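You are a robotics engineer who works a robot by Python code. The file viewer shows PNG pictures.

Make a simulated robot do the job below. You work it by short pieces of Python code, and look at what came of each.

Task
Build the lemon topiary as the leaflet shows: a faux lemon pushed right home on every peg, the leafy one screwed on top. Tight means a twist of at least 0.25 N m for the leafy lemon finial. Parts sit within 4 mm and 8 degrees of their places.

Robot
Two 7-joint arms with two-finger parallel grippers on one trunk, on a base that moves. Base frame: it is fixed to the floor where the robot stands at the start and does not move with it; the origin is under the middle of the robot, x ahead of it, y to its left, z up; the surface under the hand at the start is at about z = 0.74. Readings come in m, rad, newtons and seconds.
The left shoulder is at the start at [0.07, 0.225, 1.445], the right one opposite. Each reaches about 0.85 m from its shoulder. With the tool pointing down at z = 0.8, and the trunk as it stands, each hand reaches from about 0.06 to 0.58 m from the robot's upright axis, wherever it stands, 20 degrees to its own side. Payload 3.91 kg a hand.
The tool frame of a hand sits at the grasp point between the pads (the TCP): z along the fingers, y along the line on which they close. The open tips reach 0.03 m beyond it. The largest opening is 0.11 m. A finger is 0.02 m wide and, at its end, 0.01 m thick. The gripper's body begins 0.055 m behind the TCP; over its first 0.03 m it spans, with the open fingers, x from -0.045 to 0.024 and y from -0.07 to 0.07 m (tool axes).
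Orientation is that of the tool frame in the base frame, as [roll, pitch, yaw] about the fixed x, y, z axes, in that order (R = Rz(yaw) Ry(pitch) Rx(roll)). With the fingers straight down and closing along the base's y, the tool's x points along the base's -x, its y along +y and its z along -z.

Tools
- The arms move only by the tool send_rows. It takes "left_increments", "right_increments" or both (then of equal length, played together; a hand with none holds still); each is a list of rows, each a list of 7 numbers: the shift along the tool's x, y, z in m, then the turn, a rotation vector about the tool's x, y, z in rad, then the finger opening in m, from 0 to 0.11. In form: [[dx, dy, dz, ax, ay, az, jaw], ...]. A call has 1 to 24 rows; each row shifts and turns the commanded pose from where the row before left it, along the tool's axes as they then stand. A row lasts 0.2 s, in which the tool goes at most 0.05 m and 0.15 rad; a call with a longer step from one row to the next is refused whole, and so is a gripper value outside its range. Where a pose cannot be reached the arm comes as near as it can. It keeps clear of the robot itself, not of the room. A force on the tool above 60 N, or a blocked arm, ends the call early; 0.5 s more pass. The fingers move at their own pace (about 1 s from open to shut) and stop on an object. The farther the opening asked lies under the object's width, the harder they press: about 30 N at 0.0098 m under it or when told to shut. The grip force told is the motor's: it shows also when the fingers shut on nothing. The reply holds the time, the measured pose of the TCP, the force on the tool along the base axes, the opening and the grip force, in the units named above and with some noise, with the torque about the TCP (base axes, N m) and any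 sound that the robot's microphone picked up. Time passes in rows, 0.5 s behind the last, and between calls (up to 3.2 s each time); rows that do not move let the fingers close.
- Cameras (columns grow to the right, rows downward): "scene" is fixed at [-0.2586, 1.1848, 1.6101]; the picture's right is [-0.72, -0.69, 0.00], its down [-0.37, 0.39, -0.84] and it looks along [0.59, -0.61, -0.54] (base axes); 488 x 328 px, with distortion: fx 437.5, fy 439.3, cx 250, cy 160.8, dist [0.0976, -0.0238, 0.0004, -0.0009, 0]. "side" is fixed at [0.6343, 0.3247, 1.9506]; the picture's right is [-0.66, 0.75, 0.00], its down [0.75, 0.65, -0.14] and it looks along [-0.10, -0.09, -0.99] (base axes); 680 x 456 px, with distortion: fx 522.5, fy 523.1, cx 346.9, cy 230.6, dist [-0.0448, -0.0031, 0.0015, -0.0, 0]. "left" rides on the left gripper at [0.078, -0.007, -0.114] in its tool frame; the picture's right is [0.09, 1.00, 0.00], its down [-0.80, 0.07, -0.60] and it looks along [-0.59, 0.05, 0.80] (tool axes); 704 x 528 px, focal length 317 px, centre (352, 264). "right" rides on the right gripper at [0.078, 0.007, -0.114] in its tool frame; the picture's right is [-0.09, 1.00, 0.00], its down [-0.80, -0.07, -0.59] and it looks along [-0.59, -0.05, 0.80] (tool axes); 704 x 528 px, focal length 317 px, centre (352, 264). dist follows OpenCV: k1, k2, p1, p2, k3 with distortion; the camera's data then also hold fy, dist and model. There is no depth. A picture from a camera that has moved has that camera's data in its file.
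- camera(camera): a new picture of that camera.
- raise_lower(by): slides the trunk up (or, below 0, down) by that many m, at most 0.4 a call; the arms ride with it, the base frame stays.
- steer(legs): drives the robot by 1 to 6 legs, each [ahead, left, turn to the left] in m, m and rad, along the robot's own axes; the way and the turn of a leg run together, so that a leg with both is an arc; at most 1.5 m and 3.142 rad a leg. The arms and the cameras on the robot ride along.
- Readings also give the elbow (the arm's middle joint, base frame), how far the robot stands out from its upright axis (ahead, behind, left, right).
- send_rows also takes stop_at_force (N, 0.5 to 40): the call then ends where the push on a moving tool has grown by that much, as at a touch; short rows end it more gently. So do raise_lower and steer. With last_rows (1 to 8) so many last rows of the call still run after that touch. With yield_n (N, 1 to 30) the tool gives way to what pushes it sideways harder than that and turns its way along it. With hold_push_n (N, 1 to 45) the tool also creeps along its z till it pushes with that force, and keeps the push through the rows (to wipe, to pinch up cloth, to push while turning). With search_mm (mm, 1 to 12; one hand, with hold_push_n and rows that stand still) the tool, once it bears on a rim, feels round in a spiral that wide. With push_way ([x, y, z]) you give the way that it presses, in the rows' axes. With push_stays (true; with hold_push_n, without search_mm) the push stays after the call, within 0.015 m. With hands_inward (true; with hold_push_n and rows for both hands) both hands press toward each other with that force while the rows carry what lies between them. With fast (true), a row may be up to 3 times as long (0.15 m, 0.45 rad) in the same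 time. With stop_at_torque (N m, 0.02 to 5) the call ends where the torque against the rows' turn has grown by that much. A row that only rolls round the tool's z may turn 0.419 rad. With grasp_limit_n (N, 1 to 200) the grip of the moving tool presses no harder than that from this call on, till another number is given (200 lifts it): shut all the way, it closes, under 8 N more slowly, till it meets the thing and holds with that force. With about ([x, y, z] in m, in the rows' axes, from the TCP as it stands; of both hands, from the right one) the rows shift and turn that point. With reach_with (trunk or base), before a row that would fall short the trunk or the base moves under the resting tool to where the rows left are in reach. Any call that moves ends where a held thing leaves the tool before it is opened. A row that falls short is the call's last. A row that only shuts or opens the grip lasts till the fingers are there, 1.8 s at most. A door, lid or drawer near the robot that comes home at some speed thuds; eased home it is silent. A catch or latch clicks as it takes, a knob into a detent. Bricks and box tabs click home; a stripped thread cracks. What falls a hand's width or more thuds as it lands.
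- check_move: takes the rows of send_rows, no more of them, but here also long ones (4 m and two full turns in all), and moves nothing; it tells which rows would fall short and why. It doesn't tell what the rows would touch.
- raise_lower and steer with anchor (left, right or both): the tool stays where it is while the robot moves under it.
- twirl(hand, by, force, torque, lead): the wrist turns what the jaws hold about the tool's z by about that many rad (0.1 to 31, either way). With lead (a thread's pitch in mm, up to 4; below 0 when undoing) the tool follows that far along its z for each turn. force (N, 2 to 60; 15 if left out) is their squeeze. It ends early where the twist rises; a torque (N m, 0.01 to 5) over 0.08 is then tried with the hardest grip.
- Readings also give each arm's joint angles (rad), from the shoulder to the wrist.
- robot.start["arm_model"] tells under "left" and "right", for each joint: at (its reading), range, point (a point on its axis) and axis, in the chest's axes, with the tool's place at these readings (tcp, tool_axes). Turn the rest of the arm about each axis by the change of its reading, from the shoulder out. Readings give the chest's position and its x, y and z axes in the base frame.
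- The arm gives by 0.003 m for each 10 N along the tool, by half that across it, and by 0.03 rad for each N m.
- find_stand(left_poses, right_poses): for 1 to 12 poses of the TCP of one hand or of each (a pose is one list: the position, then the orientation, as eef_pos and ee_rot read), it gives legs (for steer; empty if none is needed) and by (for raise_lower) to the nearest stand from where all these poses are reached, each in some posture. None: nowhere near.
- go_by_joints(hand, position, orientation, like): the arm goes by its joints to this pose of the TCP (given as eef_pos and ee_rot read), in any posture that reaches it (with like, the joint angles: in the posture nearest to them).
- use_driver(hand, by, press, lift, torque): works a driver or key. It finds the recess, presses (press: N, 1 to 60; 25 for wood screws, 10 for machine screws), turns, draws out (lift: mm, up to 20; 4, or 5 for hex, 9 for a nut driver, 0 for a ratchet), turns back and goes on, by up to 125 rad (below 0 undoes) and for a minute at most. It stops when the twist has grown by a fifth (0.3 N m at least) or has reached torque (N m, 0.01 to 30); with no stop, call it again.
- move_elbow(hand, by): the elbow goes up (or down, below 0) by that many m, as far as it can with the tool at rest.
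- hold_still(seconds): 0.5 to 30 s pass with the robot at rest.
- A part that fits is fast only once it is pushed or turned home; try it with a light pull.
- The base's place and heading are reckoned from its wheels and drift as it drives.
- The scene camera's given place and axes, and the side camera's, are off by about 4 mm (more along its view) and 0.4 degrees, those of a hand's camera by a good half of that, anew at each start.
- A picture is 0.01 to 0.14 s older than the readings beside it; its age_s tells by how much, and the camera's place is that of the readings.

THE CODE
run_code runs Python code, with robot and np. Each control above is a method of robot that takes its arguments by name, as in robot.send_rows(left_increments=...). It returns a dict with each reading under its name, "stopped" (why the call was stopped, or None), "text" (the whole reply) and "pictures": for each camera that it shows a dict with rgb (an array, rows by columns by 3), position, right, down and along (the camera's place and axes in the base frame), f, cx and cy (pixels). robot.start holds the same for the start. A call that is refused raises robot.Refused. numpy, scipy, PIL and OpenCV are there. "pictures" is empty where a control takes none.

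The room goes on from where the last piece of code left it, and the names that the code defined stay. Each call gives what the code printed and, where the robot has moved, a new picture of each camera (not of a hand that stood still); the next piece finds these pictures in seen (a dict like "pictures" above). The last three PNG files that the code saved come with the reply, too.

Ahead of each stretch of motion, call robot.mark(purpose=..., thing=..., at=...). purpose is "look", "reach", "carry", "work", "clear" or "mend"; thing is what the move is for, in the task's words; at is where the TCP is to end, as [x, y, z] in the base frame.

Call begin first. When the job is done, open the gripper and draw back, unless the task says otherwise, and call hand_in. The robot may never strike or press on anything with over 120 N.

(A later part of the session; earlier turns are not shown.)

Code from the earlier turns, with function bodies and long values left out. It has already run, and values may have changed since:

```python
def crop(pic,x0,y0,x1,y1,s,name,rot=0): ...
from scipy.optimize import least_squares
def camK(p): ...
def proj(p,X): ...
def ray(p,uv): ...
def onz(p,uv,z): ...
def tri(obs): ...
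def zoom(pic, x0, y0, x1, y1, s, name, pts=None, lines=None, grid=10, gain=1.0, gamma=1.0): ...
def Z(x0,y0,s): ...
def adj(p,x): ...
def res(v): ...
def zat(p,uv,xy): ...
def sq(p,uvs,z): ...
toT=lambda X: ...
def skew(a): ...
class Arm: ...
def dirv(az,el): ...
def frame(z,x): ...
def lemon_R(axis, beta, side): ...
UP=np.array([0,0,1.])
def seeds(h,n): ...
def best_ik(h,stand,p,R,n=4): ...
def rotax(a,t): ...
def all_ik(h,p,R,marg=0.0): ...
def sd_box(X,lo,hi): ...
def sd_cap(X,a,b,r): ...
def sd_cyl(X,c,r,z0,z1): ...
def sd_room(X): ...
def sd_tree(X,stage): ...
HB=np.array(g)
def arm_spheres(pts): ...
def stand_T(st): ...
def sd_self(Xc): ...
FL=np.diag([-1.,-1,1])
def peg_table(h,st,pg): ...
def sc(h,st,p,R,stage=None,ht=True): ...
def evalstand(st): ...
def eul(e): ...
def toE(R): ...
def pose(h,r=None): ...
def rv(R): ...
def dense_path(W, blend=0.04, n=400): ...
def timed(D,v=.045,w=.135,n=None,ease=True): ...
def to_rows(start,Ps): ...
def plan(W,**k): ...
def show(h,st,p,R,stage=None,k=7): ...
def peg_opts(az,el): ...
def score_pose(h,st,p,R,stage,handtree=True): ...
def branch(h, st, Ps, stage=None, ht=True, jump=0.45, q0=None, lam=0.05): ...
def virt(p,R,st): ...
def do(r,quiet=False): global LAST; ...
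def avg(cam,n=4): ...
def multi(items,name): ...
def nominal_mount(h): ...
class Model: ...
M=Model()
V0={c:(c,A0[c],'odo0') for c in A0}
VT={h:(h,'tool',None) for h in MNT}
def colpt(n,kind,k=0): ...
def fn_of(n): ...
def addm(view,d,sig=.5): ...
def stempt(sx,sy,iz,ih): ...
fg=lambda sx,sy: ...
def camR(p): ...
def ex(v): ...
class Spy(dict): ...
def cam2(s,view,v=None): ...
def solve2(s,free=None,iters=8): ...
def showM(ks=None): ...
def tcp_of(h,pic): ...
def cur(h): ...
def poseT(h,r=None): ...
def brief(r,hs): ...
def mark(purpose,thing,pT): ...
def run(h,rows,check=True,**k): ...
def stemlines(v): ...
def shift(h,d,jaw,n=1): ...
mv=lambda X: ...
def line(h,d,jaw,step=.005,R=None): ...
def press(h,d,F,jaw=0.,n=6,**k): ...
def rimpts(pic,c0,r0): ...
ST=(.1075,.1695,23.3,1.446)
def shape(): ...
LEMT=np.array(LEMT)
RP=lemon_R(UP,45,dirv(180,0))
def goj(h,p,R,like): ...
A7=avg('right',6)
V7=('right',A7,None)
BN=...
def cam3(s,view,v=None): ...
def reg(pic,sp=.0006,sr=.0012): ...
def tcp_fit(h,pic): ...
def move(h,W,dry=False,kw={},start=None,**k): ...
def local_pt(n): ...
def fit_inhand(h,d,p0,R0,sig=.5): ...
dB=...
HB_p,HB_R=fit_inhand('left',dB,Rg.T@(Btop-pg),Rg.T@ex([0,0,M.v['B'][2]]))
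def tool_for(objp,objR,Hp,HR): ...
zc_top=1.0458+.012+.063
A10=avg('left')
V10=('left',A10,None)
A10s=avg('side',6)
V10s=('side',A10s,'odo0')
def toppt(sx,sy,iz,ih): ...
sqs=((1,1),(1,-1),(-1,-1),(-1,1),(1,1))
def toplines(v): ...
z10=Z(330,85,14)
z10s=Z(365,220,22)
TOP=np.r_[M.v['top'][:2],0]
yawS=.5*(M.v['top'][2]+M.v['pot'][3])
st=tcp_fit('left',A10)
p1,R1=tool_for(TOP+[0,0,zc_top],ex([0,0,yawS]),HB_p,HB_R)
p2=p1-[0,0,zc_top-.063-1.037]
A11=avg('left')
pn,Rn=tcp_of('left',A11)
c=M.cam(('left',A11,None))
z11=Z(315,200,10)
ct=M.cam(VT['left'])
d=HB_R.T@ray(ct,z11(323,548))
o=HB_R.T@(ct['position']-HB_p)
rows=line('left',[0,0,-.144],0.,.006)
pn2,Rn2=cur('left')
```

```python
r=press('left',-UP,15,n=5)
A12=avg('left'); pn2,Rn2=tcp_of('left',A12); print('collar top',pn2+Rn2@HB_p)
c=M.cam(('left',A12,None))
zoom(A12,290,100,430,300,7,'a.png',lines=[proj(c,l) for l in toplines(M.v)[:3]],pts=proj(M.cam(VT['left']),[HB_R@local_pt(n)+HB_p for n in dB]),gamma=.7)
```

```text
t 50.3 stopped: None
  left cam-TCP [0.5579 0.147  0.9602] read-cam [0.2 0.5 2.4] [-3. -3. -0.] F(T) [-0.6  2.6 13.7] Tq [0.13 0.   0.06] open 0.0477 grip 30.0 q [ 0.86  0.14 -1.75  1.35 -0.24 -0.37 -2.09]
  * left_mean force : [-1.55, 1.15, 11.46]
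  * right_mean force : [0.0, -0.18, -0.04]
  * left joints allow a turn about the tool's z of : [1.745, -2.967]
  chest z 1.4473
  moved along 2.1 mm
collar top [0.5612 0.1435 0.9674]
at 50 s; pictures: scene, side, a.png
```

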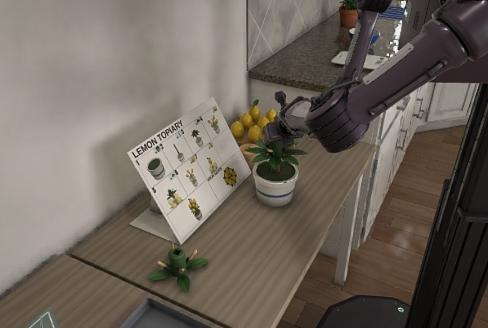

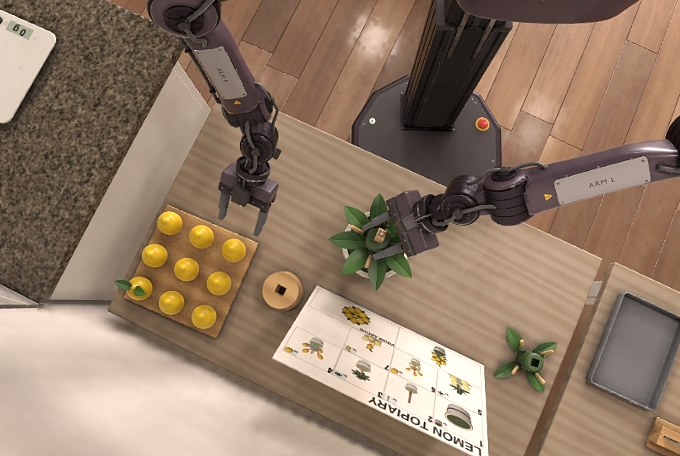

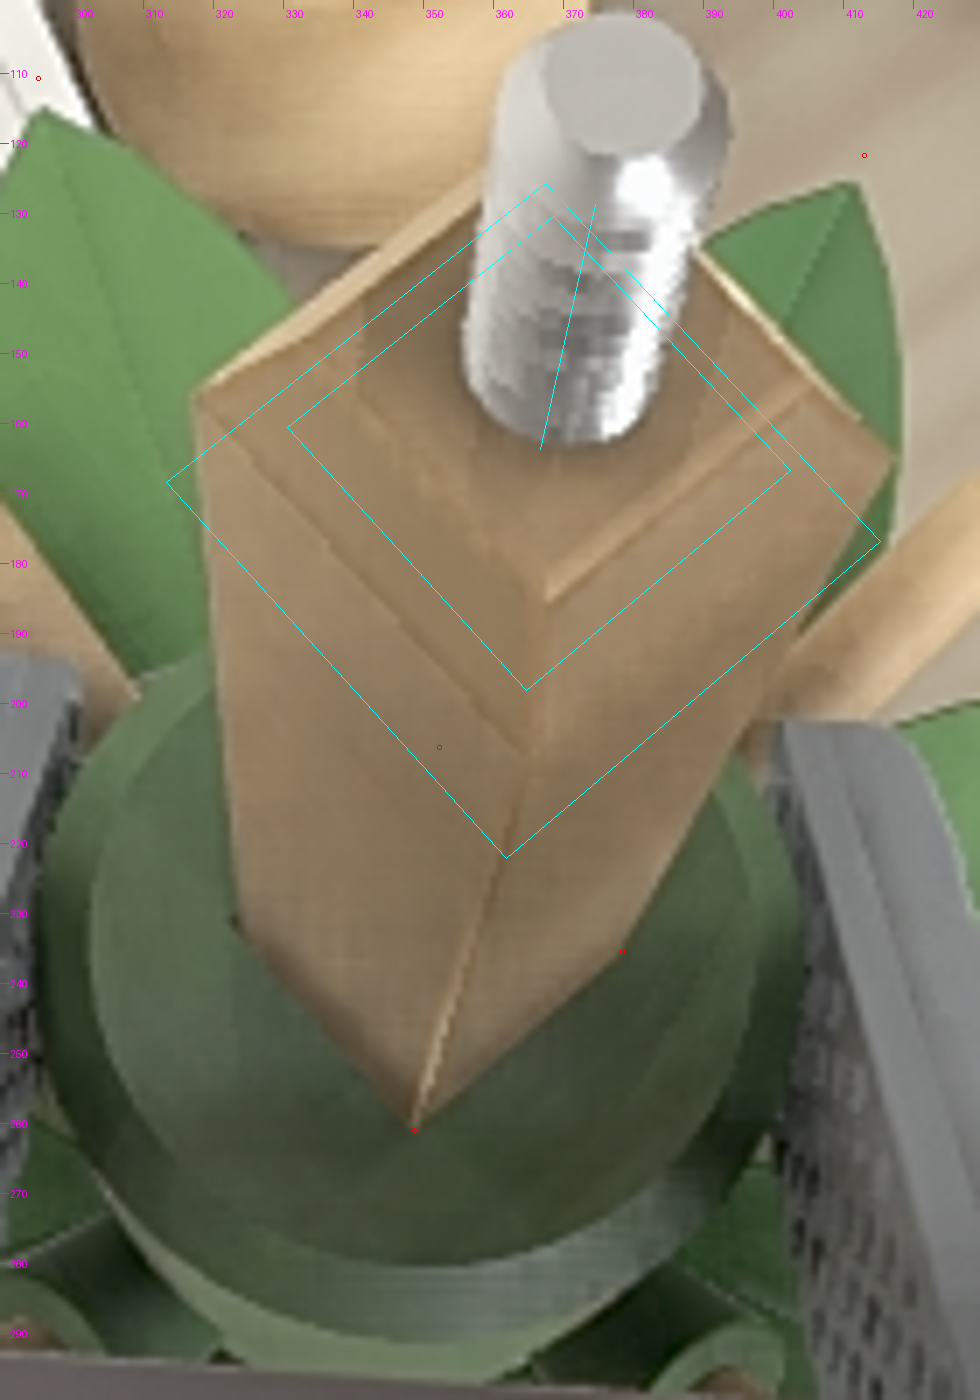

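```python
c0=cur('left'); Rl=c0[1]
pw=np.array([.45,.31,1.06])
W=[(c0[0]+[0,0,.003],Rl,.07),(c0[0]-Rl[:,2]*.085,Rl,.07,.03),(pw,Rl,.07)]
Ps=[(c0[0]+[0,0,.002],Rl,.07),(c0[0]+[0,0,.003],Rl,.07),(c0[0]+[0,0,.003],Rl,.07)]+timed(dense_path(W),v=.04)
mark('clear','big leaf collar',pw)
r=run('left',to_rows(c0,Ps))
A13=avg('left');V13=('left',A13,None); A13s=avg('side'); A13c=avg('scene')
zoom(A7,90,120,420,280,4.5,'a.png')
```

```text
t 53.1 stopped: None
  left cam-TCP [0.4504 0.3113 1.0552] read-cam [-0.3 -1.   1.5] [ 0. -2.  1.] F(T) [ 0.6 -0.1 -0.2] Tq [-0.   -0.01  0.  ] open 0.0703 grip 0.1 q [ 0.99  0.87 -1.73  2.08 -0.32 -0.37 -2.09]
  * left joints allow a turn about the tool's z of : [1.222, -5.934]
  chest z 1.4473
at 53 s; pictures: scene, left, side, a.png
```

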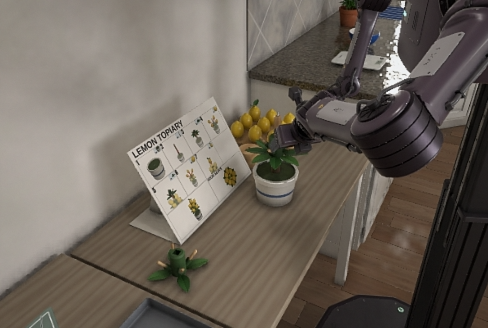

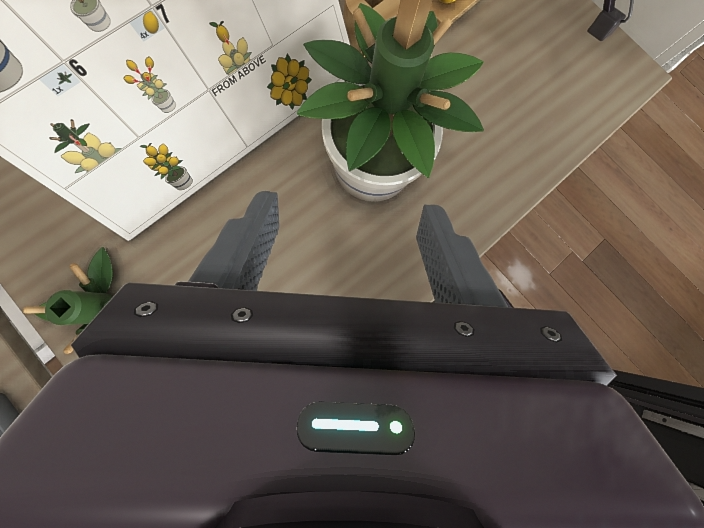

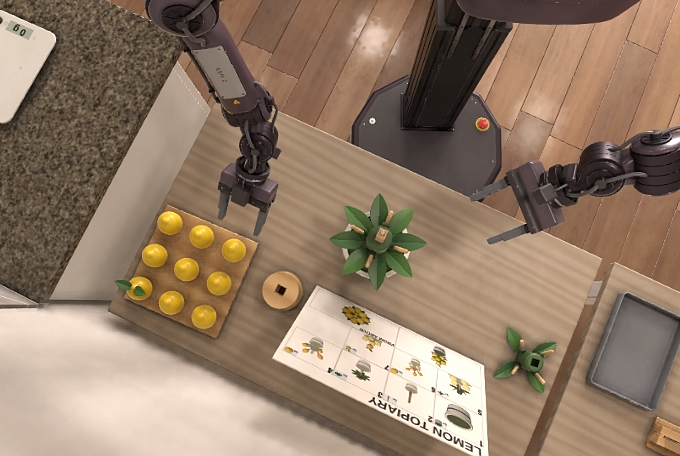

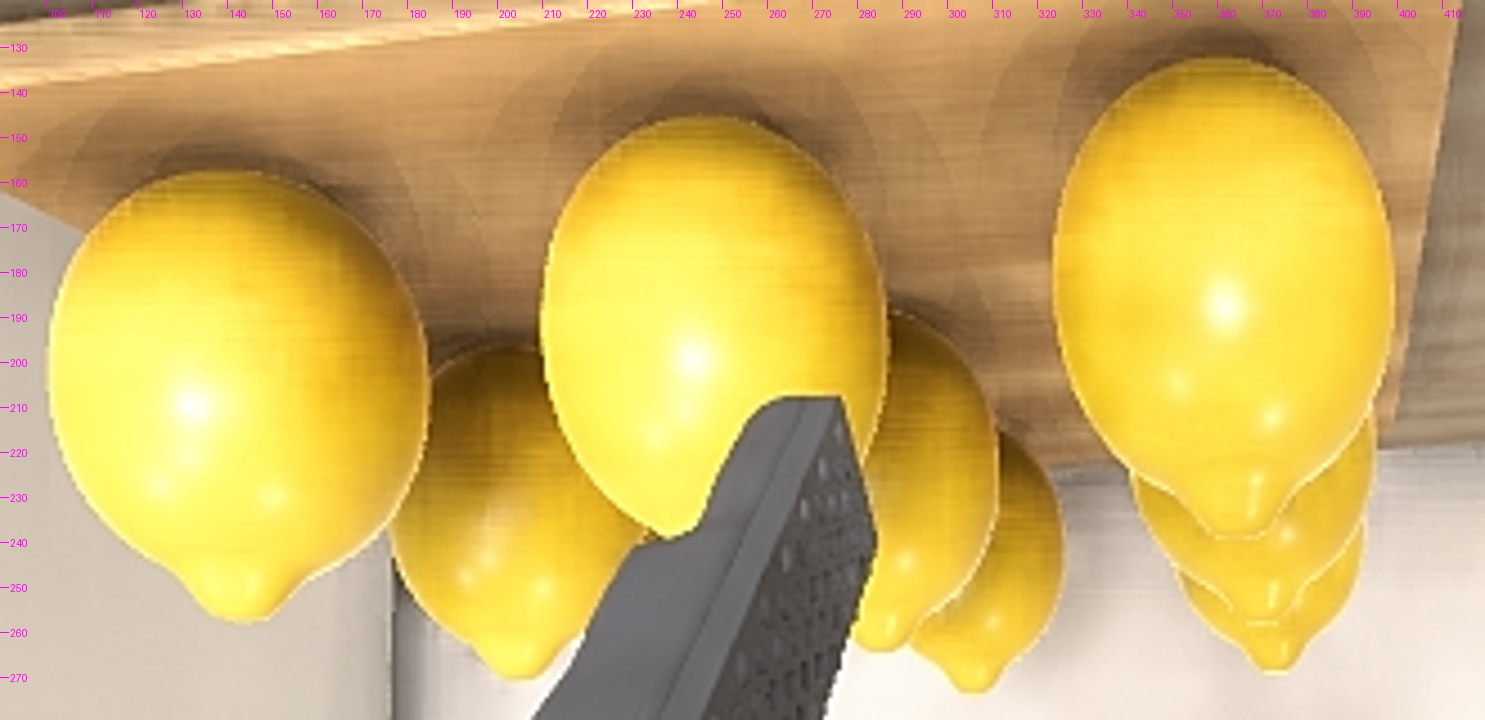

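```python
from scipy.ndimage import map_coordinates, gaussian_filter
_t=np.linspace(.02,np.pi-.02,41); _a=np.linspace(0,2*np.pi,64,endpoint=False)
def lemon_surf(sh):
    a,c,p=sh[:3]; z=-np.cos(_t)*c; r=a*np.sin(_t)**p
    return np.stack([np.outer(r,np.cos(_a)),np.outer(r,np.sin(_a)),np.repeat(z[:,None],64,1)],-1).reshape(-1,3)
NRM=np.c_[np.cos(_a),np.sin(_a)]
def support(cam,X,N=NRM):
    uv=proj(cam,X); D=uv@N.T; i=D.argmax(0); return D[i,np.arange(len(N))],uv[i],i
def edges(pic,cam,X,loc,w=3.,zmax=.024,mask=None,thr=12):
    hh,uv,i=support(cam,X); img=pic['rgb'].astype(np.float32); s=np.arange(-w,w+.01,.25); out=[];ns=[]
    for u,n,j in zip(uv,NRM,i):
        if loc[j,2]>zmax or (mask is not None and not mask(u)): continue
        if not(w+2<u[0]<img.shape[1]-w-2 and w+2<u[1]<img.shape[0]-w-2): continue
        t=np.array([-n[1],n[0]]); val=0
        for k in(-.7,0,.7):
            P_=u+np.outer(s,n)+k*t; val=val+np.stack([map_coordinates(img[...,ch],[P_[:,1],P_[:,0]],order=1) for ch in range(3)],-1)/3
        y=(val[:,0]+val[:,1])/2-val[:,2]; sat=y/(val[:,0]+20)
        if sat[:4].mean()<.42 or sat[-3:].mean()>.6: continue
        g=np.linalg.norm(val[4:]-val[:-4],axis=1); k=g.argmax()
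        if g[k]<thr or k==0 or k==len(g)-1: continue
        lo,hi=max(0,k-3),min(len(g),k+4); ww=np.maximum(g[lo:hi]-g[k]*.5,0); out.append(u+n*(ww@s[2:-2][lo:hi])/ww.sum()); ns.append(n)
    return np.array(out).reshape(-1,2),np.array(ns).reshape(-1,2)
reg(A11); V11=('left',A11,None); reg(A13)
LS=np.array([.0255,.032,1.]); LZ=.781; LXY=LEMT[:,:2].copy()
views=[(V7,[0,1,2],lambda u:not(u[1]>203 and 240<u[0]<290)),(V11,range(9),lambda u:u[1]<125),(V0['side'],[0,1,2,3,4,5,7,8],None),(V0['right'],[0],None),(V0['left'],[2],None)]
for it in range(3):
    E=[]
    for V,ids,mk in views:
        cam=M.cam(V)
        for i in ids:
            if i==6: continue
            loc=lemon_surf(LS); e,n=edges(V[1],cam,loc+[*LXY[i],LZ],loc,w=4 if it==0 and V[0]!='side' else 2.5,mask=mk)
            if len(e)>8: E.append((V,cam,i,e,n))
    def f(x):
        loc=lemon_surf(x[:3]); xy=x[4:22].reshape(9,2); off=x[22:].reshape(-1,2); vi={id(V[0]):k for k,V in enumerate(views)}
        return np.concatenate([((e+off[vi[id(V)]])*n).sum(1)-support(cam,loc+[*xy[i],x[3]],n)[0] for V,cam,i,e,n in E]+[(xy-LEMT[:,:2]).ravel()*50,off.ravel()*2])
    s=least_squares(f,np.r_[LS,LZ,LXY.ravel(),np.zeros(2*len(views))],loss='soft_l1',f_scale=.4,x_scale=np.r_[.001,.001,.05,[.001]*19,[1]*2*len(views)],max_nfev=8,diff_step=None)
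    LS,LZ,LXY=s.x[:3],s.x[3],s.x[4:22].reshape(9,2); print(LS,LZ,np.std(s.fun),s.x[22:],len(E))
print(LXY)
cam=M.cam(V7); loc=lemon_surf(LS)
zoom(A7,90,120,420,280,4.5,'a.png',lines=[support(cam,loc+[*LXY[i],LZ])[1] for i in(0,1,2)],pts=np.concatenate([e for V,_,_,e,_ in E if V is V7]))
print('tip z',zat(cam,Z(90,120,4.5)(1245,535),LXY[2]))
```

```text
[0.0261 0.0334 0.8924] 0.7817755652771933 0.34152051851326676 [-0.6396  0.0093  0.2471  0.2708 -0.013  -0.1057 -1.5484  0.0814  0.0073 -0.708 ] 21
[0.0262 0.0337 0.8861] 0.7820239827216985 0.23730144019785832 [-0.1797 -0.0209  0.0802  0.3128  0.0638 -0.0382 -1.3694 -0.0059  0.169  -0.6986] 21
[0.0262 0.0337 0.879 ] 0.7820737173079885 0.2387065720140826 [-0.0342  0.0046  0.0421  0.3725  0.1275 -0.0324 -1.281  -0.0516  0.2369 -0.7081] 21
[[ 0.701  -0.2988]
 [ 0.6987 -0.219 ]
 [ 0.6962 -0.1391]
 [ 0.7807 -0.2961]
 [ 0.7784 -0.2164]
 [ 0.776  -0.1369]
 [ 0.8555 -0.2936]
 [ 0.858  -0.2143]
 [ 0.8557 -0.1345]]
tip z [ 0.6962 -0.1382  0.8213]
at 53 s; pictures: a.png
```

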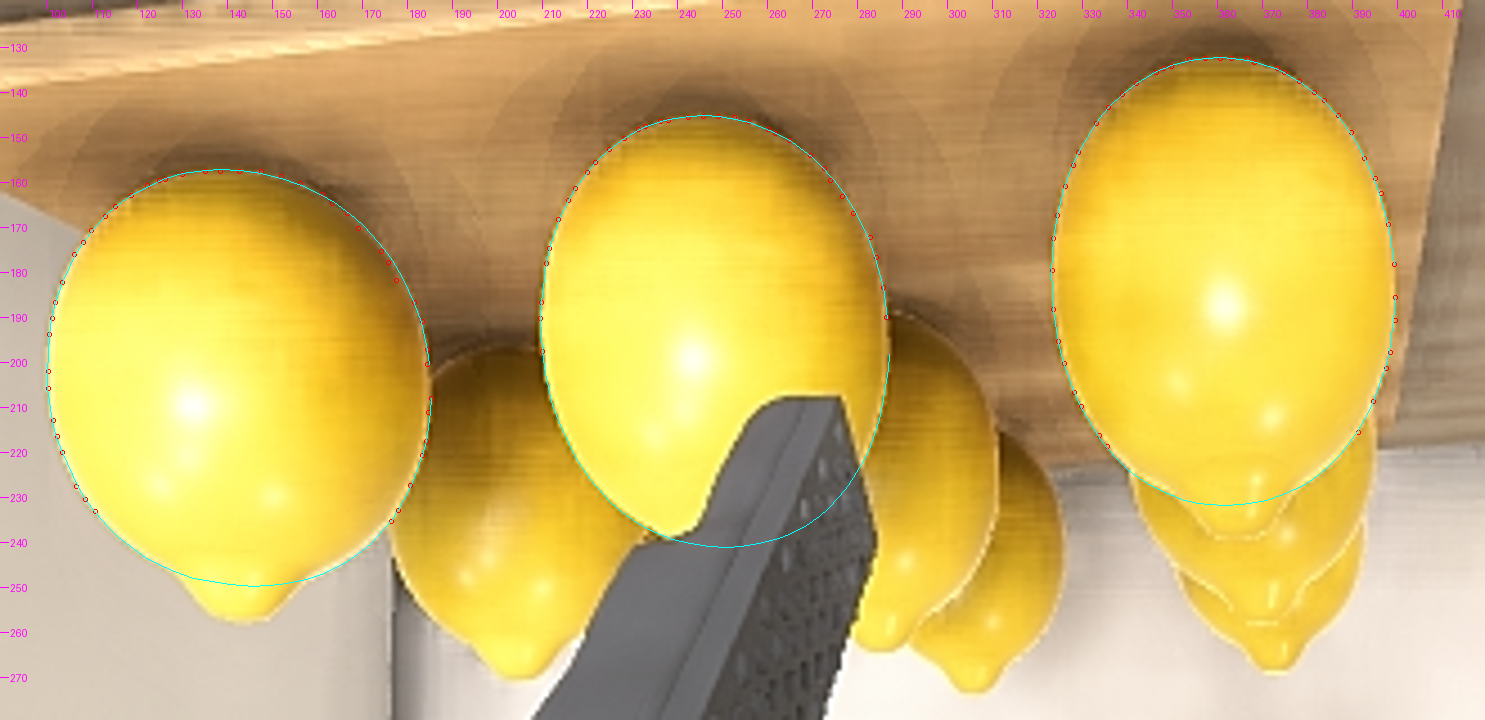

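```python
LXY[6]=LXY[7]+(LXY[3]-LXY[4])
M.par('BM',[.5595,.1457,.9668,0,0,-.005],[.003,.003,.002,.01,.01,.03])
def mounted(key,n):
    def f(v):
        c=n[0]; vv={c:np.zeros(3),c+'s':v[c+'s'],'zt':-v[c+'s'][:1]}; return v[key][:3]+ex(v[key][3:])@fn_of(n)(vv)
    return f
V13s=('side',A13s,'odo0'); V13c=('scene',A13c,'odo0')
for V,box,s,nm in((V13,(290,0,495,185),7,'a.png'),(V13s,(325,188,435,298),11,'b.png')):
    uv=proj(M.cam(V),[mounted('BM',n)(M.v) for n in BN]); print({n:np.round((u+.5-box[:2])*s).astype(int).tolist() for n,u in zip(BN,uv)})
    zoom(V[1],*box,s,nm,pts=uv,gamma=.7)
```

```text
{'B_c0': [723, 252], 'B_c1': [819, 352], 'B_c2': [923, 273], 'B_c3': [827, 174], 'B_p+x': [474, 84], 'B_p+y': [433, 677], 'B_p-x': [1104, 740], 'B_p-y': [1115, 153], 'B_b+x': [588, 321], 'B_b+y': [568, 648], 'B_b-x': [934, 683], 'B_b-y': [944, 357], 'B_l0': [1008, 80], 'B_l1': [500, 24], 'B_l2': [103, 309], 'B_l3': [57, 797], 'B_l4': [422, 1199], 'B_l5': [977, 1245], 'B_l6': [1361, 917], 'B_l7': [1361, 437]}
{'B_c0': [632, 608], 'B_c1': [671, 522], 'B_c2': [584, 482], 'B_c3': [544, 568], 'B_p+x': [462, 862], 'B_p+y': [903, 699], 'B_p-x': [735, 263], 'B_p-y': [298, 422], 'B_b+x': [515, 743], 'B_b+y': [767, 650], 'B_b-x': [672, 400], 'B_b-y': [421, 491], 'B_l0': [46, 563], 'B_l1': [188, 952], 'B_l2': [569, 1129], 'B_l3': [959, 983], 'B_l4': [1126, 606], 'B_l5': [976, 223], 'B_l6': [603, 54], 'B_l7': [220, 192]}
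at 53 s; pictures: a.png, b.png
```

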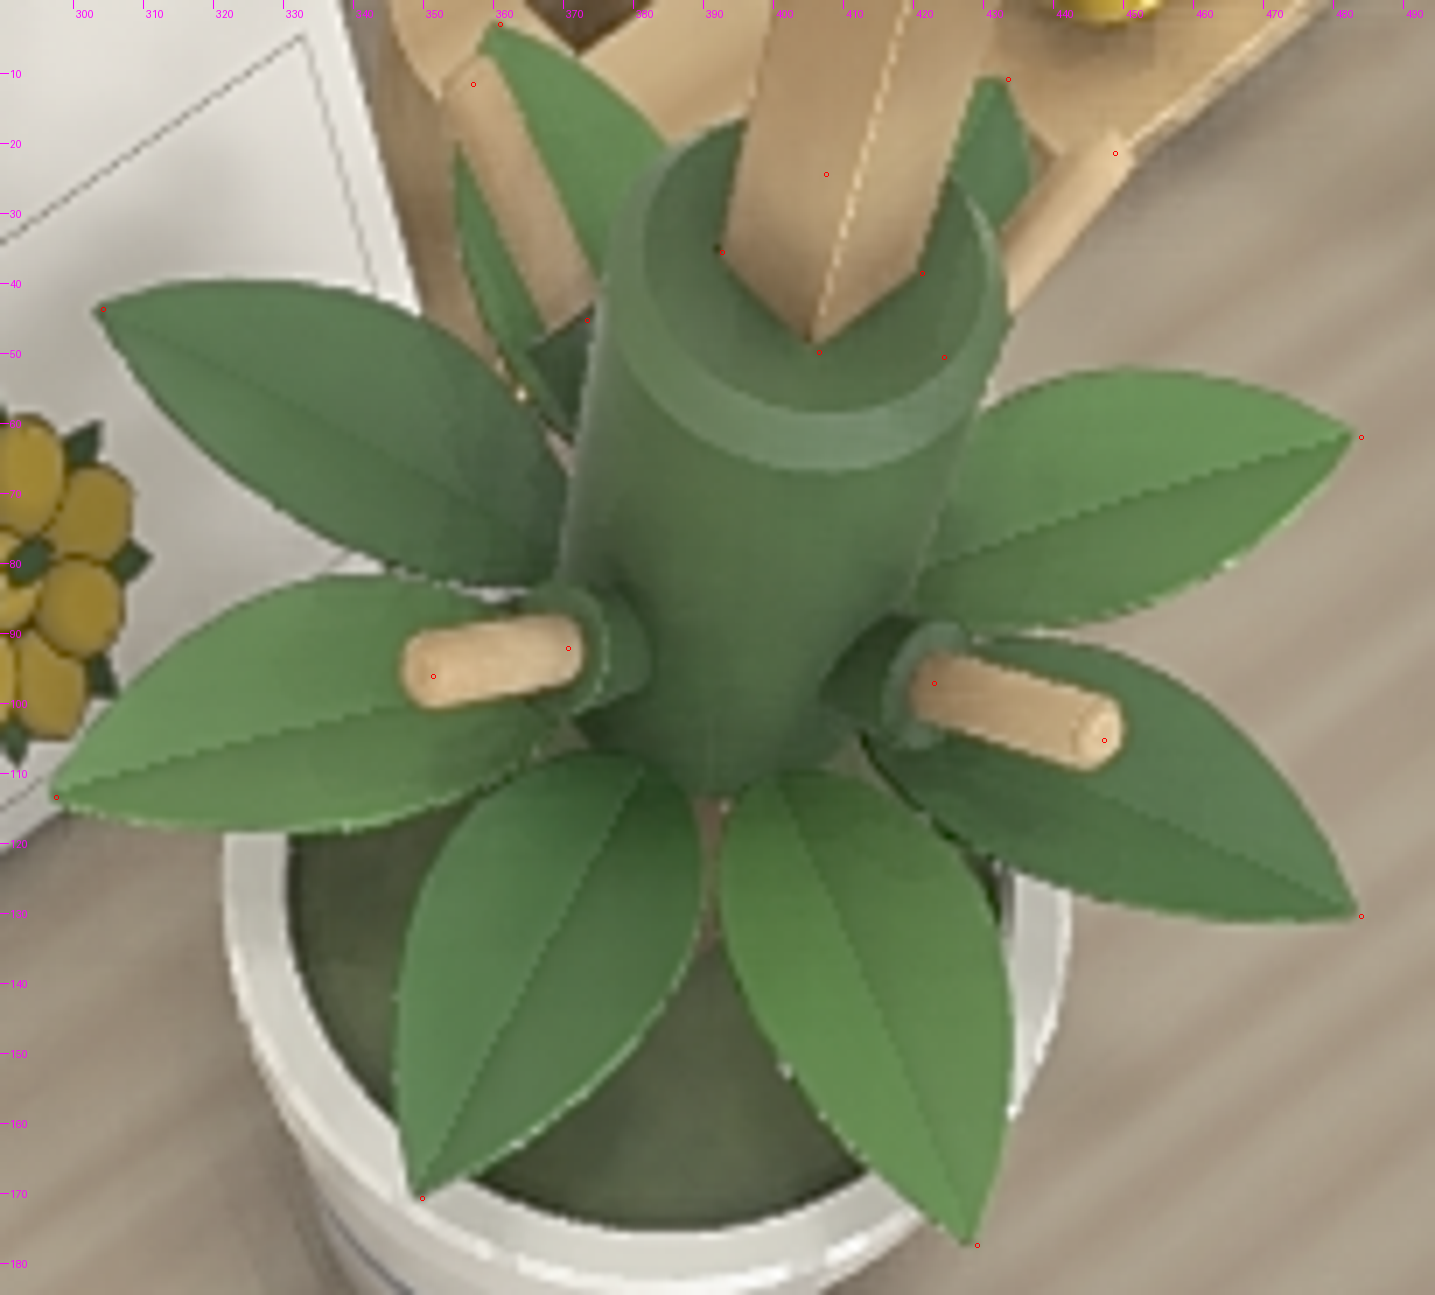

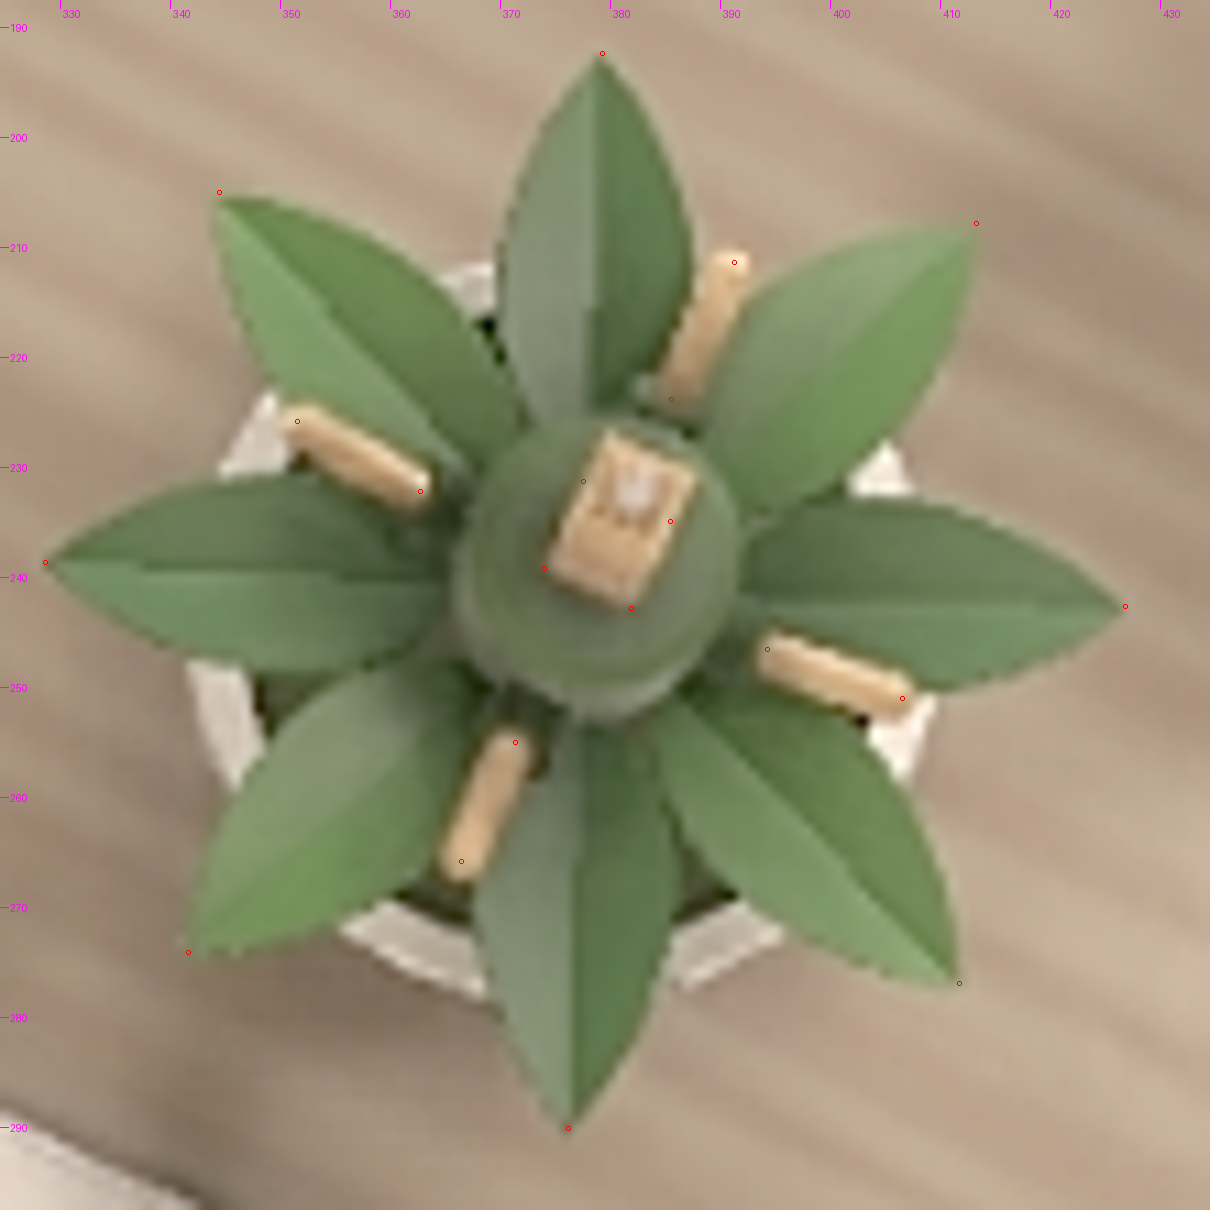

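```python
z13=Z(290,0,7); z13s=Z(325,188,11)
for n,uv in {'B_c0':(716,250),'B_c1':(813,346),'B_p+y':(426,672),'B_p-x':(1102,734),'B_b+y':(564,650),'B_b-x':(930,686),'B_l1':(493,22),'B_l2':(92,310),'B_l3':(47,796),'B_l4':(414,1199),'B_l5':(972,1247),'B_l6':(1360,914),'B_l7':(1357,431)}.items(): M.add(V13,mounted('BM',n),z13(*uv),.5,'BM'+n)
for n,uv in {'B_l0':(44,567),'B_l1':(186,955),'B_l2':(569,1133),'B_l3':(962,987),'B_l4':(1127,606),'B_l5':(976,223),'B_l6':(601,53),'B_l7':(214,195),'B_p+x':(460,866),'B_p+y':(902,700),'B_p-x':(733,263),'B_p-y':(296,421)}.items(): M.add(V13s,mounted('BM',n),z13s(*uv),.4,'BM'+n)
M.pr['zt']=(np.array([.741]),np.array([.002])); M.pr['Bs'][0][0]=.065; M.pr['Ss'][0][0]=.067
M.solve(); M.report(); showM(['BM','Bs','Ss','zt','cam_right'])
LOC=lemon_surf(LS)
def fit_lemon(pic,cam,c0,axis,mask=None,free_axis=False,w0=6,draw=None):
    c=np.array(c0,float); ax=np.array(axis,float)
    for w in(w0,3,2):
        Rl=frame(ax,[.3,.9,.1]); e,n=edges(pic,cam,LOC@Rl.T+c,LOC,w=w,mask=mask)
        def f(x):
            a=ex([0,x[3],0])@ax if free_axis else ax
            return np.r_[(e*n).sum(1)-support(cam,LOC@frame(a,[.3,.9,.1]).T+c+x[:3],n)[0],(c+x[:3]-c0)*60,x[3]*3]
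        s=least_squares(f,np.zeros(4),loss='soft_l1',f_scale=.4,x_scale=[.001,.001,.001,.03],max_nfev=12); c=c+s.x[:3]
        if free_axis: ax=ex([0,s.x[3],0])@ax
    print('  lemon fit',c,'axis',ax,'n',len(e),'rms',round(float(np.std(s.fun[:-4])),2))
    if draw:
        ct=support(cam,LOC@frame(ax,[.3,.9,.1]).T+c)[1]; zoom(pic,*draw,lines=[np.r_[ct,ct[:1]]],pts=np.r_[e,proj(cam,[c+ax*.038,c-ax*.032])])
    return c,ax
GO=.012
def lemon_c(i): return np.r_[LXY[i],LZ]
tg=lemon_c(2)-RP[:,2]*GO
mark('reach','lemon',tg)
r=move('right',[(tg-RP[:,2]*.04,RP,.072),(tg,RP,.068)],v=.025)
A14=avg('right'); pn,Rn=tcp_of('right',A14); ctR=M.cam(VT['right'])
cL,aL=fit_lemon(A14,ctR,Rn.T@(lemon_c(2)-pn),Rn.T@UP,mask=lambda u:u[1]<288,draw=(250,130,460,310,6,'a.png')); print(Rn.T@(lemon_c(2)-pn))
```

```text
res scene screw [ 0.4 -1.3]
  res left B_b-y [-2.1  1.4]
  res right S_l0 [-0.6 -2. ]
  res right finger [ 0.6 -2.1]
  res left S_p3 [-0.   1.3]
  rms 0.5205026197274636
BM [ 0.5601  0.1459  0.9675  0.0007  0.0017 -0.0028] [0.0005 0.0005 0.0009 0.0034 0.0031 0.0021]
Bs [0.0645 0.0082 0.0584 0.0209 0.0339 0.0372 0.0987 0.0577] [0.0015 0.0001 0.0002 0.0003 0.0002 0.0005 0.0002 0.0003]
Ss [0.067  0.0081 0.0501 0.0142 0.0305 0.0374 0.0825 0.0611] [0.0016 0.0003 0.0003 0.0007 0.0005 0.0009 0.0002 0.0007]
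zt [0.7408] [0.0015]
cam_right [-0.0006  0.0007  0.0018  0.0004 -0.0062  0.0012] [0.0003 0.0006 0.0008 0.0017 0.0015 0.0015]
t 54.6 stopped: None
  right cam-TCP [ 0.6877 -0.1361  0.7931] read-cam [ 0.9 -2.9 -0.2] [-3.  2. -1.] F(T) [-0.2  1.  -1. ] Tq [0.01 0.02 0.  ] open 0.0679 grip 0.0 q [ 0.42  0.88 -1.72  0.89  0.42 -0.33  1.96]
  * right joints allow a turn about the tool's z of : [5.236, -5.411]
  chest z 1.4473
  lemon fit [ 0.0005 -0.0016  0.0156] axis [-0.7063  0.0036 -0.7079] n 36 rms 0.25
[ 0.0018 -0.003   0.0138]
at 55 s; pictures: scene, right, side, a.png
```

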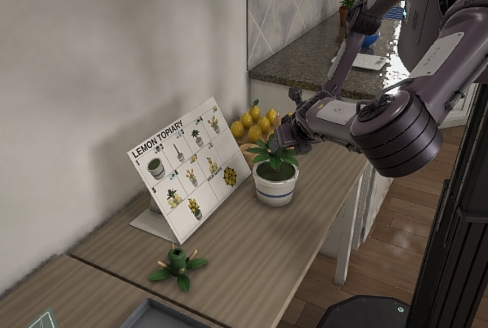

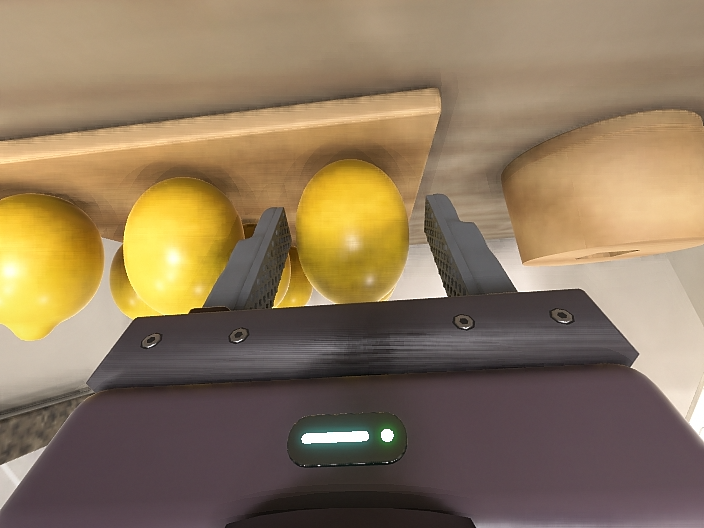

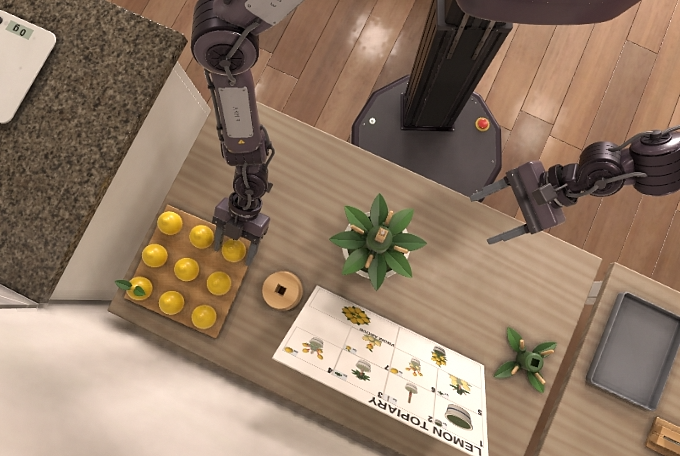

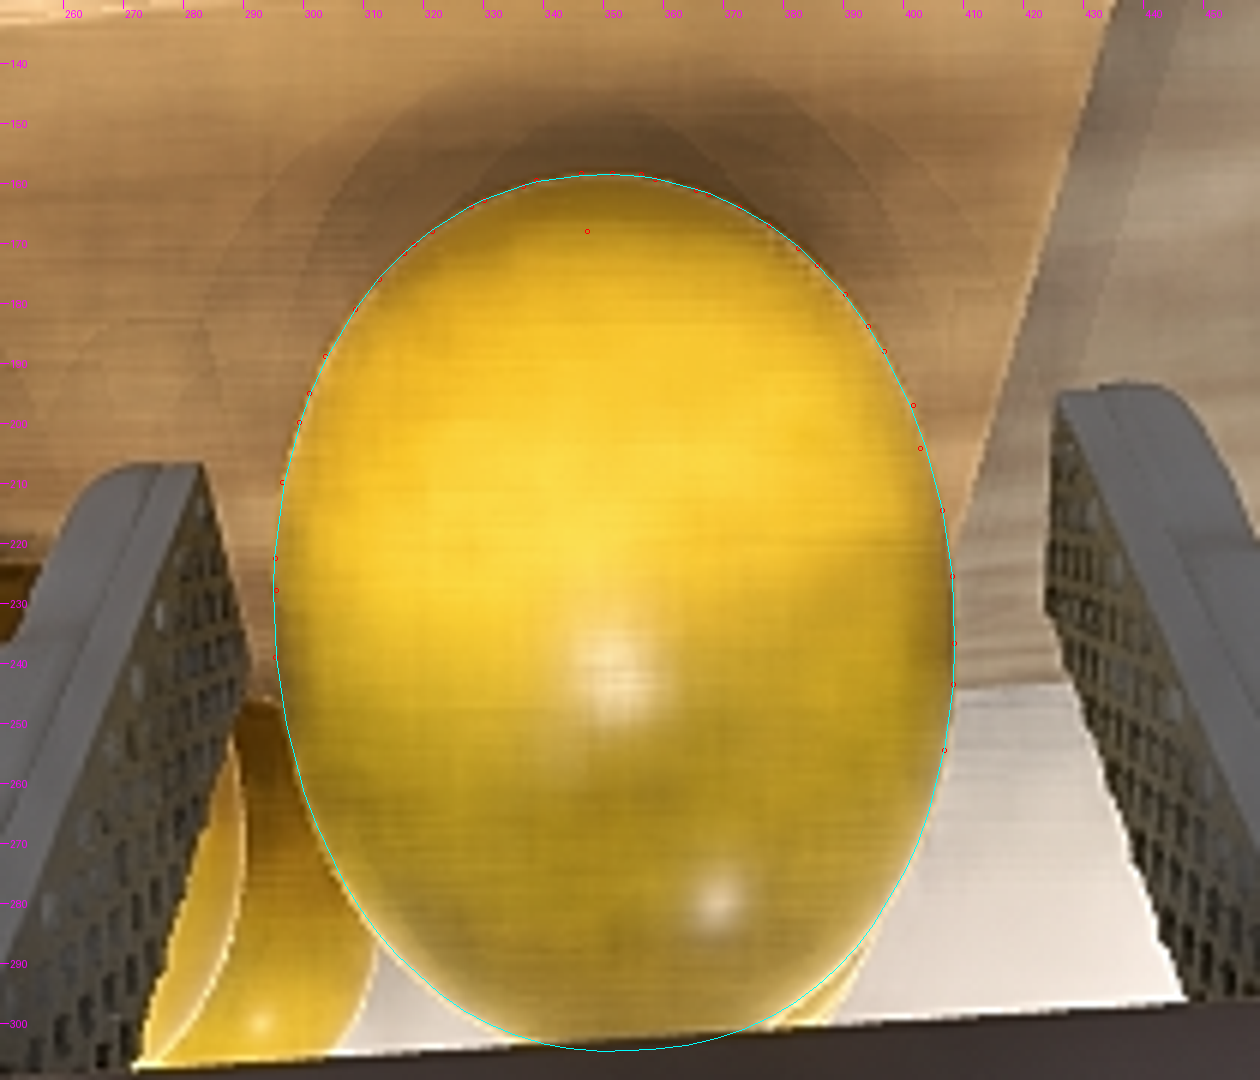

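```python
r=run('right',[[0,-.0014,.002,0,0,0,.062],[0,0,0,0,0,0,0.]],check=False)
A15=avg('right'); pg,Rg=tcp_of('right',A15)
cL,aL=fit_lemon(A15,ctR,[.001,0,.013],Rg.T@UP,mask=lambda u:u[1]<288 and not(205<u[1] and abs(u[0]-354)>45)); print(Rg.T@(lemon_c(2)-pg))
def peg(key,c,k):
    nm=['+x','+y','-x','-y'][k] if c=='B' else str(k)
    b=mounted(key,c+'_b'+nm)(M.v); t=mounted(key,c+'_p'+nm)(M.v); return b,t,(t-b)/np.linalg.norm(t-b)
for k in range(4):
    b,t,a=peg('BM','B',k); print(b,t,np.degrees(np.arcsin(a[2])),np.linalg.norm(t-b))
FING=np.array([[x,s*y,z] for x in(-.01,.01) for s in(-1,1) for y,z in((.026,.03),(.036,.03),(.04,0),(.045,-.05))])
def clearance(Ps,stage,lem=None):
    out=[]
    for p,R,*_ in Ps:
        H=p+np.r_[HB,FING]@R.T; d=min(sd_room(H).min(),sd_tree(H,stage).min())
        if lem is not None:
            L=(p+R@lem)[None]; d=min(d,min(sd_room(L).min(),sd_tree(L,stage).min())-.034)
        out.append(d)
    return np.round(np.array(out)*1e3).astype(int)
def tool_at_peg(pg_,gap,cL,aL,side=UP):
    # lemon's bottom 'gap' before the peg's tip; hand leans toward 'side'
    b,t,a=pg_; beta=np.degrees(np.arctan2(abs(aL[0]),-aL[2])); R=lemon_R(a,beta,side)
    if aL[0]>0: R=R@FL
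    return t+a*(gap+.032)-R@cL,R
pk=peg('BM','B',0); p1,R1=tool_at_peg(pk,.016,cL,aL); print(p1)
half=lambda Ra,Rb,f:Ra@ex(f*rv(Ra.T@Rb))
W=[(pg+[0,0,.075],Rg,0.,.03),(np.array([.69,-.03,1.0]),half(Rg,R1,.7),0.,.08),(p1,R1,0.)]
rows,Ps=move('right',W,dry=True); print(clearance(Ps,1,cL))
m,Q=branch('right',ST,Ps[4:],1,jump=.7); print(m,Q[[0,-1]] if m>-5 else Q)
```

```text
t 56.0 stopped: None
  right cam-TCP [ 0.6887 -0.1383  0.7916] read-cam [ 1.4 -1.6 -1. ] [-1.  2. -0.] F(T) [-0.2 -0.4  0.9] Tq [ 0.02 -0.04 -0.01] open 0.0514 grip 29.9 q [ 0.42  0.87 -1.72  0.87  0.41 -0.32  1.96]
  * right joints allow a turn about the tool's z of : [5.236, -5.585]
  chest z 1.4473
  lemon fit [ 0.0004 -0.0001  0.0126] axis [-0.7062 -0.0023 -0.708 ] n 27 rms 0.18
[ 0.0014 -0.0007  0.0121]
[0.594  0.1458 0.9302] [0.6185 0.1457 0.9464] 33.54517191142979 0.029435878131039935
[0.5601 0.1799 0.9302] [0.5602 0.2044 0.9466] 33.67971387172377 0.029435878131039955
[0.5261 0.146  0.9303] [0.5016 0.1461 0.9466] 33.73573148141286 0.02943587813103994
[0.56   0.112  0.9302] [0.5599 0.0875 0.9465] 33.60110203179213 0.029435878131039987
[0.6615 0.1457 0.9852]
12 every row is in reach
[ 24  56  69  81  97 105  93  70  46  30  15  11]
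0.32376093537338324 [[ 1.1789  1.2636 -2.0485  1.5868 -0.3792 -0.3866  2.1853]
 [ 1.4583  0.5497 -2.1278  1.2007 -1.0484  0.3     2.6782]]
at 56 s; pictures: scene, right, side
```

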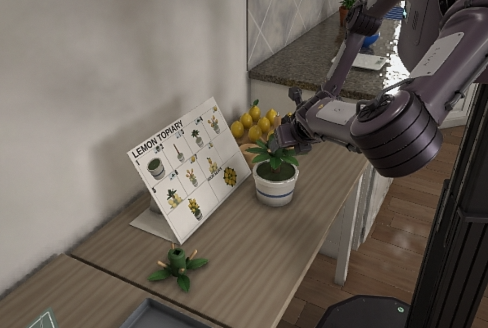

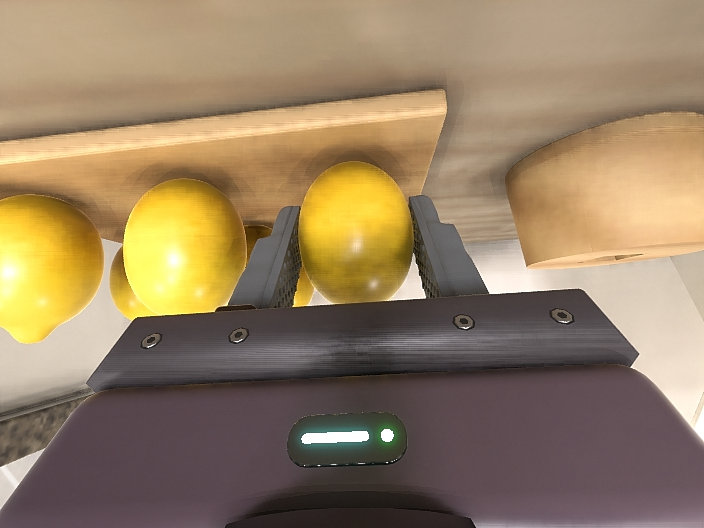

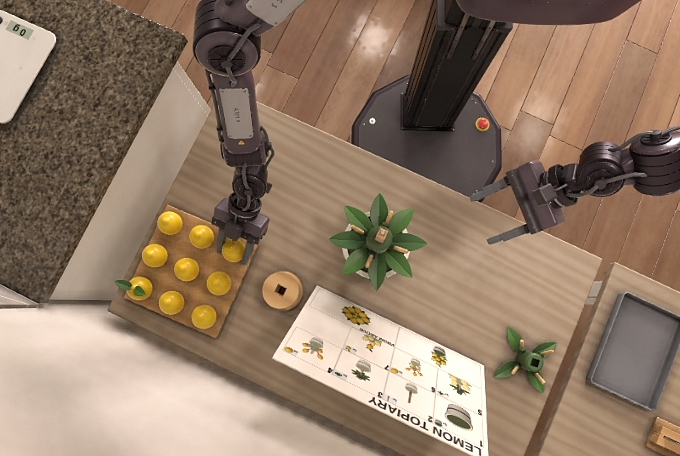

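```python
def peg(key,c,k):
    nm=['+x','+y','-x','-y'][k] if c=='B' else str(k)
    b=mounted(key,c+'_b'+nm)(M.v); t=mounted(key,c+'_p'+nm)(M.v)
    a=ex(M.v[key][3:])@dirv(90*k,34.3 if c=='B' else 50); m=(b+t)/2; return m-a*.015,m+a*.015,a
def lift_carry(c,W,zs=(.006,.018,.036),**k):
    D=dense_path([(c[0]+[0,0,zs[-1]],c[1],0.)]+W); Ps=[(c[0]+[0,0,z],c[1],0.) for z in zs]+timed(D,**k); return to_rows(c,Ps),Ps
pk=peg('BM','B',0); p1,R1=tool_at_peg(pk,.016,cL,aL)
W=[(pg+[0,0,.085],Rg,0.,.03),(np.array([.69,-.03,1.0]),half(Rg,R1,.7),0.,.08),(p1,R1,0.)]
rows,Ps=lift_carry((pg,Rg),W); print(len(rows),clearance(Ps,1,cL))
mark('carry','lemon',p1-pk[2]*.046)
r=run('right',rows)
A16=avg('right'); A16l=avg('left')
def look_peg(pic,key,c,k,box,s,name='a.png',names=None):
    cam=M.cam(('right',pic,None)); b,t,a=peg(key,c,k); pn,Rn=tcp_of('right',pic)
    cl,al=fit_lemon(pic,ctR,cL,aL,mask=lambda u:u[1]<288 and not(205<u[1] and abs(u[0]-354)>45),w0=3)
    bot=pn+Rn@(cl-al*.032); e=bot-t; lat=np.cross(UP,a); lat/=np.linalg.norm(lat); up=np.cross(a,lat)
    print('  bottom - tip: along %.1f lat %.1f up %.1f mm; axis off %.1f deg'%(e@a*1e3,e@lat*1e3,e@up*1e3,np.degrees(np.arccos((Rn@al)@a))))
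    ct=support(ctR,LOC@frame(al,[.3,.9,.1]).T+cl)[1]
    L=[proj(cam,[b+lat*q,t+lat*q]) for q in(-.004,.004)]+[proj(cam,[t-lat*.004,t+lat*.004]),proj(cam,[b-lat*.004,b+lat*.004]),np.r_[ct,ct[:1]],proj(ctR,[cl-al*.032,cl-al*.075])]
    zoom(pic,*box,s,name,lines=L,pts=proj(cam,[mounted(key,n)(M.v) for n in(names or BN)]),gamma=.75)
look_peg(A16,'BM','B',0,(250,20,450,240),6)
cam=M.cam(('left',A16l,None)); pn,Rn=tcp_of('right',A16)
ct=support(cam,LOC@frame(Rn@aL,[.3,.9,.1]).T+pn+Rn@cL)[1]
zoom(A16l,280,0,420,80,8,'b.png',lines=[ct],pts=proj(cam,[pk[1],pn+Rn@(cL-aL*.032)]))
```

```text
15 [ 10  22  40  55  71  81  92 106 104  88  66  44  29  15  11]
t 59.5 stopped: None
  right cam-TCP [0.6631 0.1436 0.9863] read-cam [ 1.  -0.6 -1.6] [1. 1. 2.] F(T) [-0.5 -0.2 -0.7] Tq [-0.01  0.03  0.01] open 0.0514 grip 29.4 q [ 1.14  0.64 -1.52  1.13 -1.35 -0.08  2.45]
  * right joints allow a turn about the tool's z of : [0.524, -5.934]
  chest z 1.4475
  lemon fit [ 0.0004 -0.0001  0.0128] axis [-0.7062 -0.0023 -0.708 ] n 26 rms 0.33
  bottom - tip: along 17.7 lat -1.8 up -1.2 mm; axis off 0.5 deg
at 59 s; pictures: scene, right, side, a.png, b.png
```

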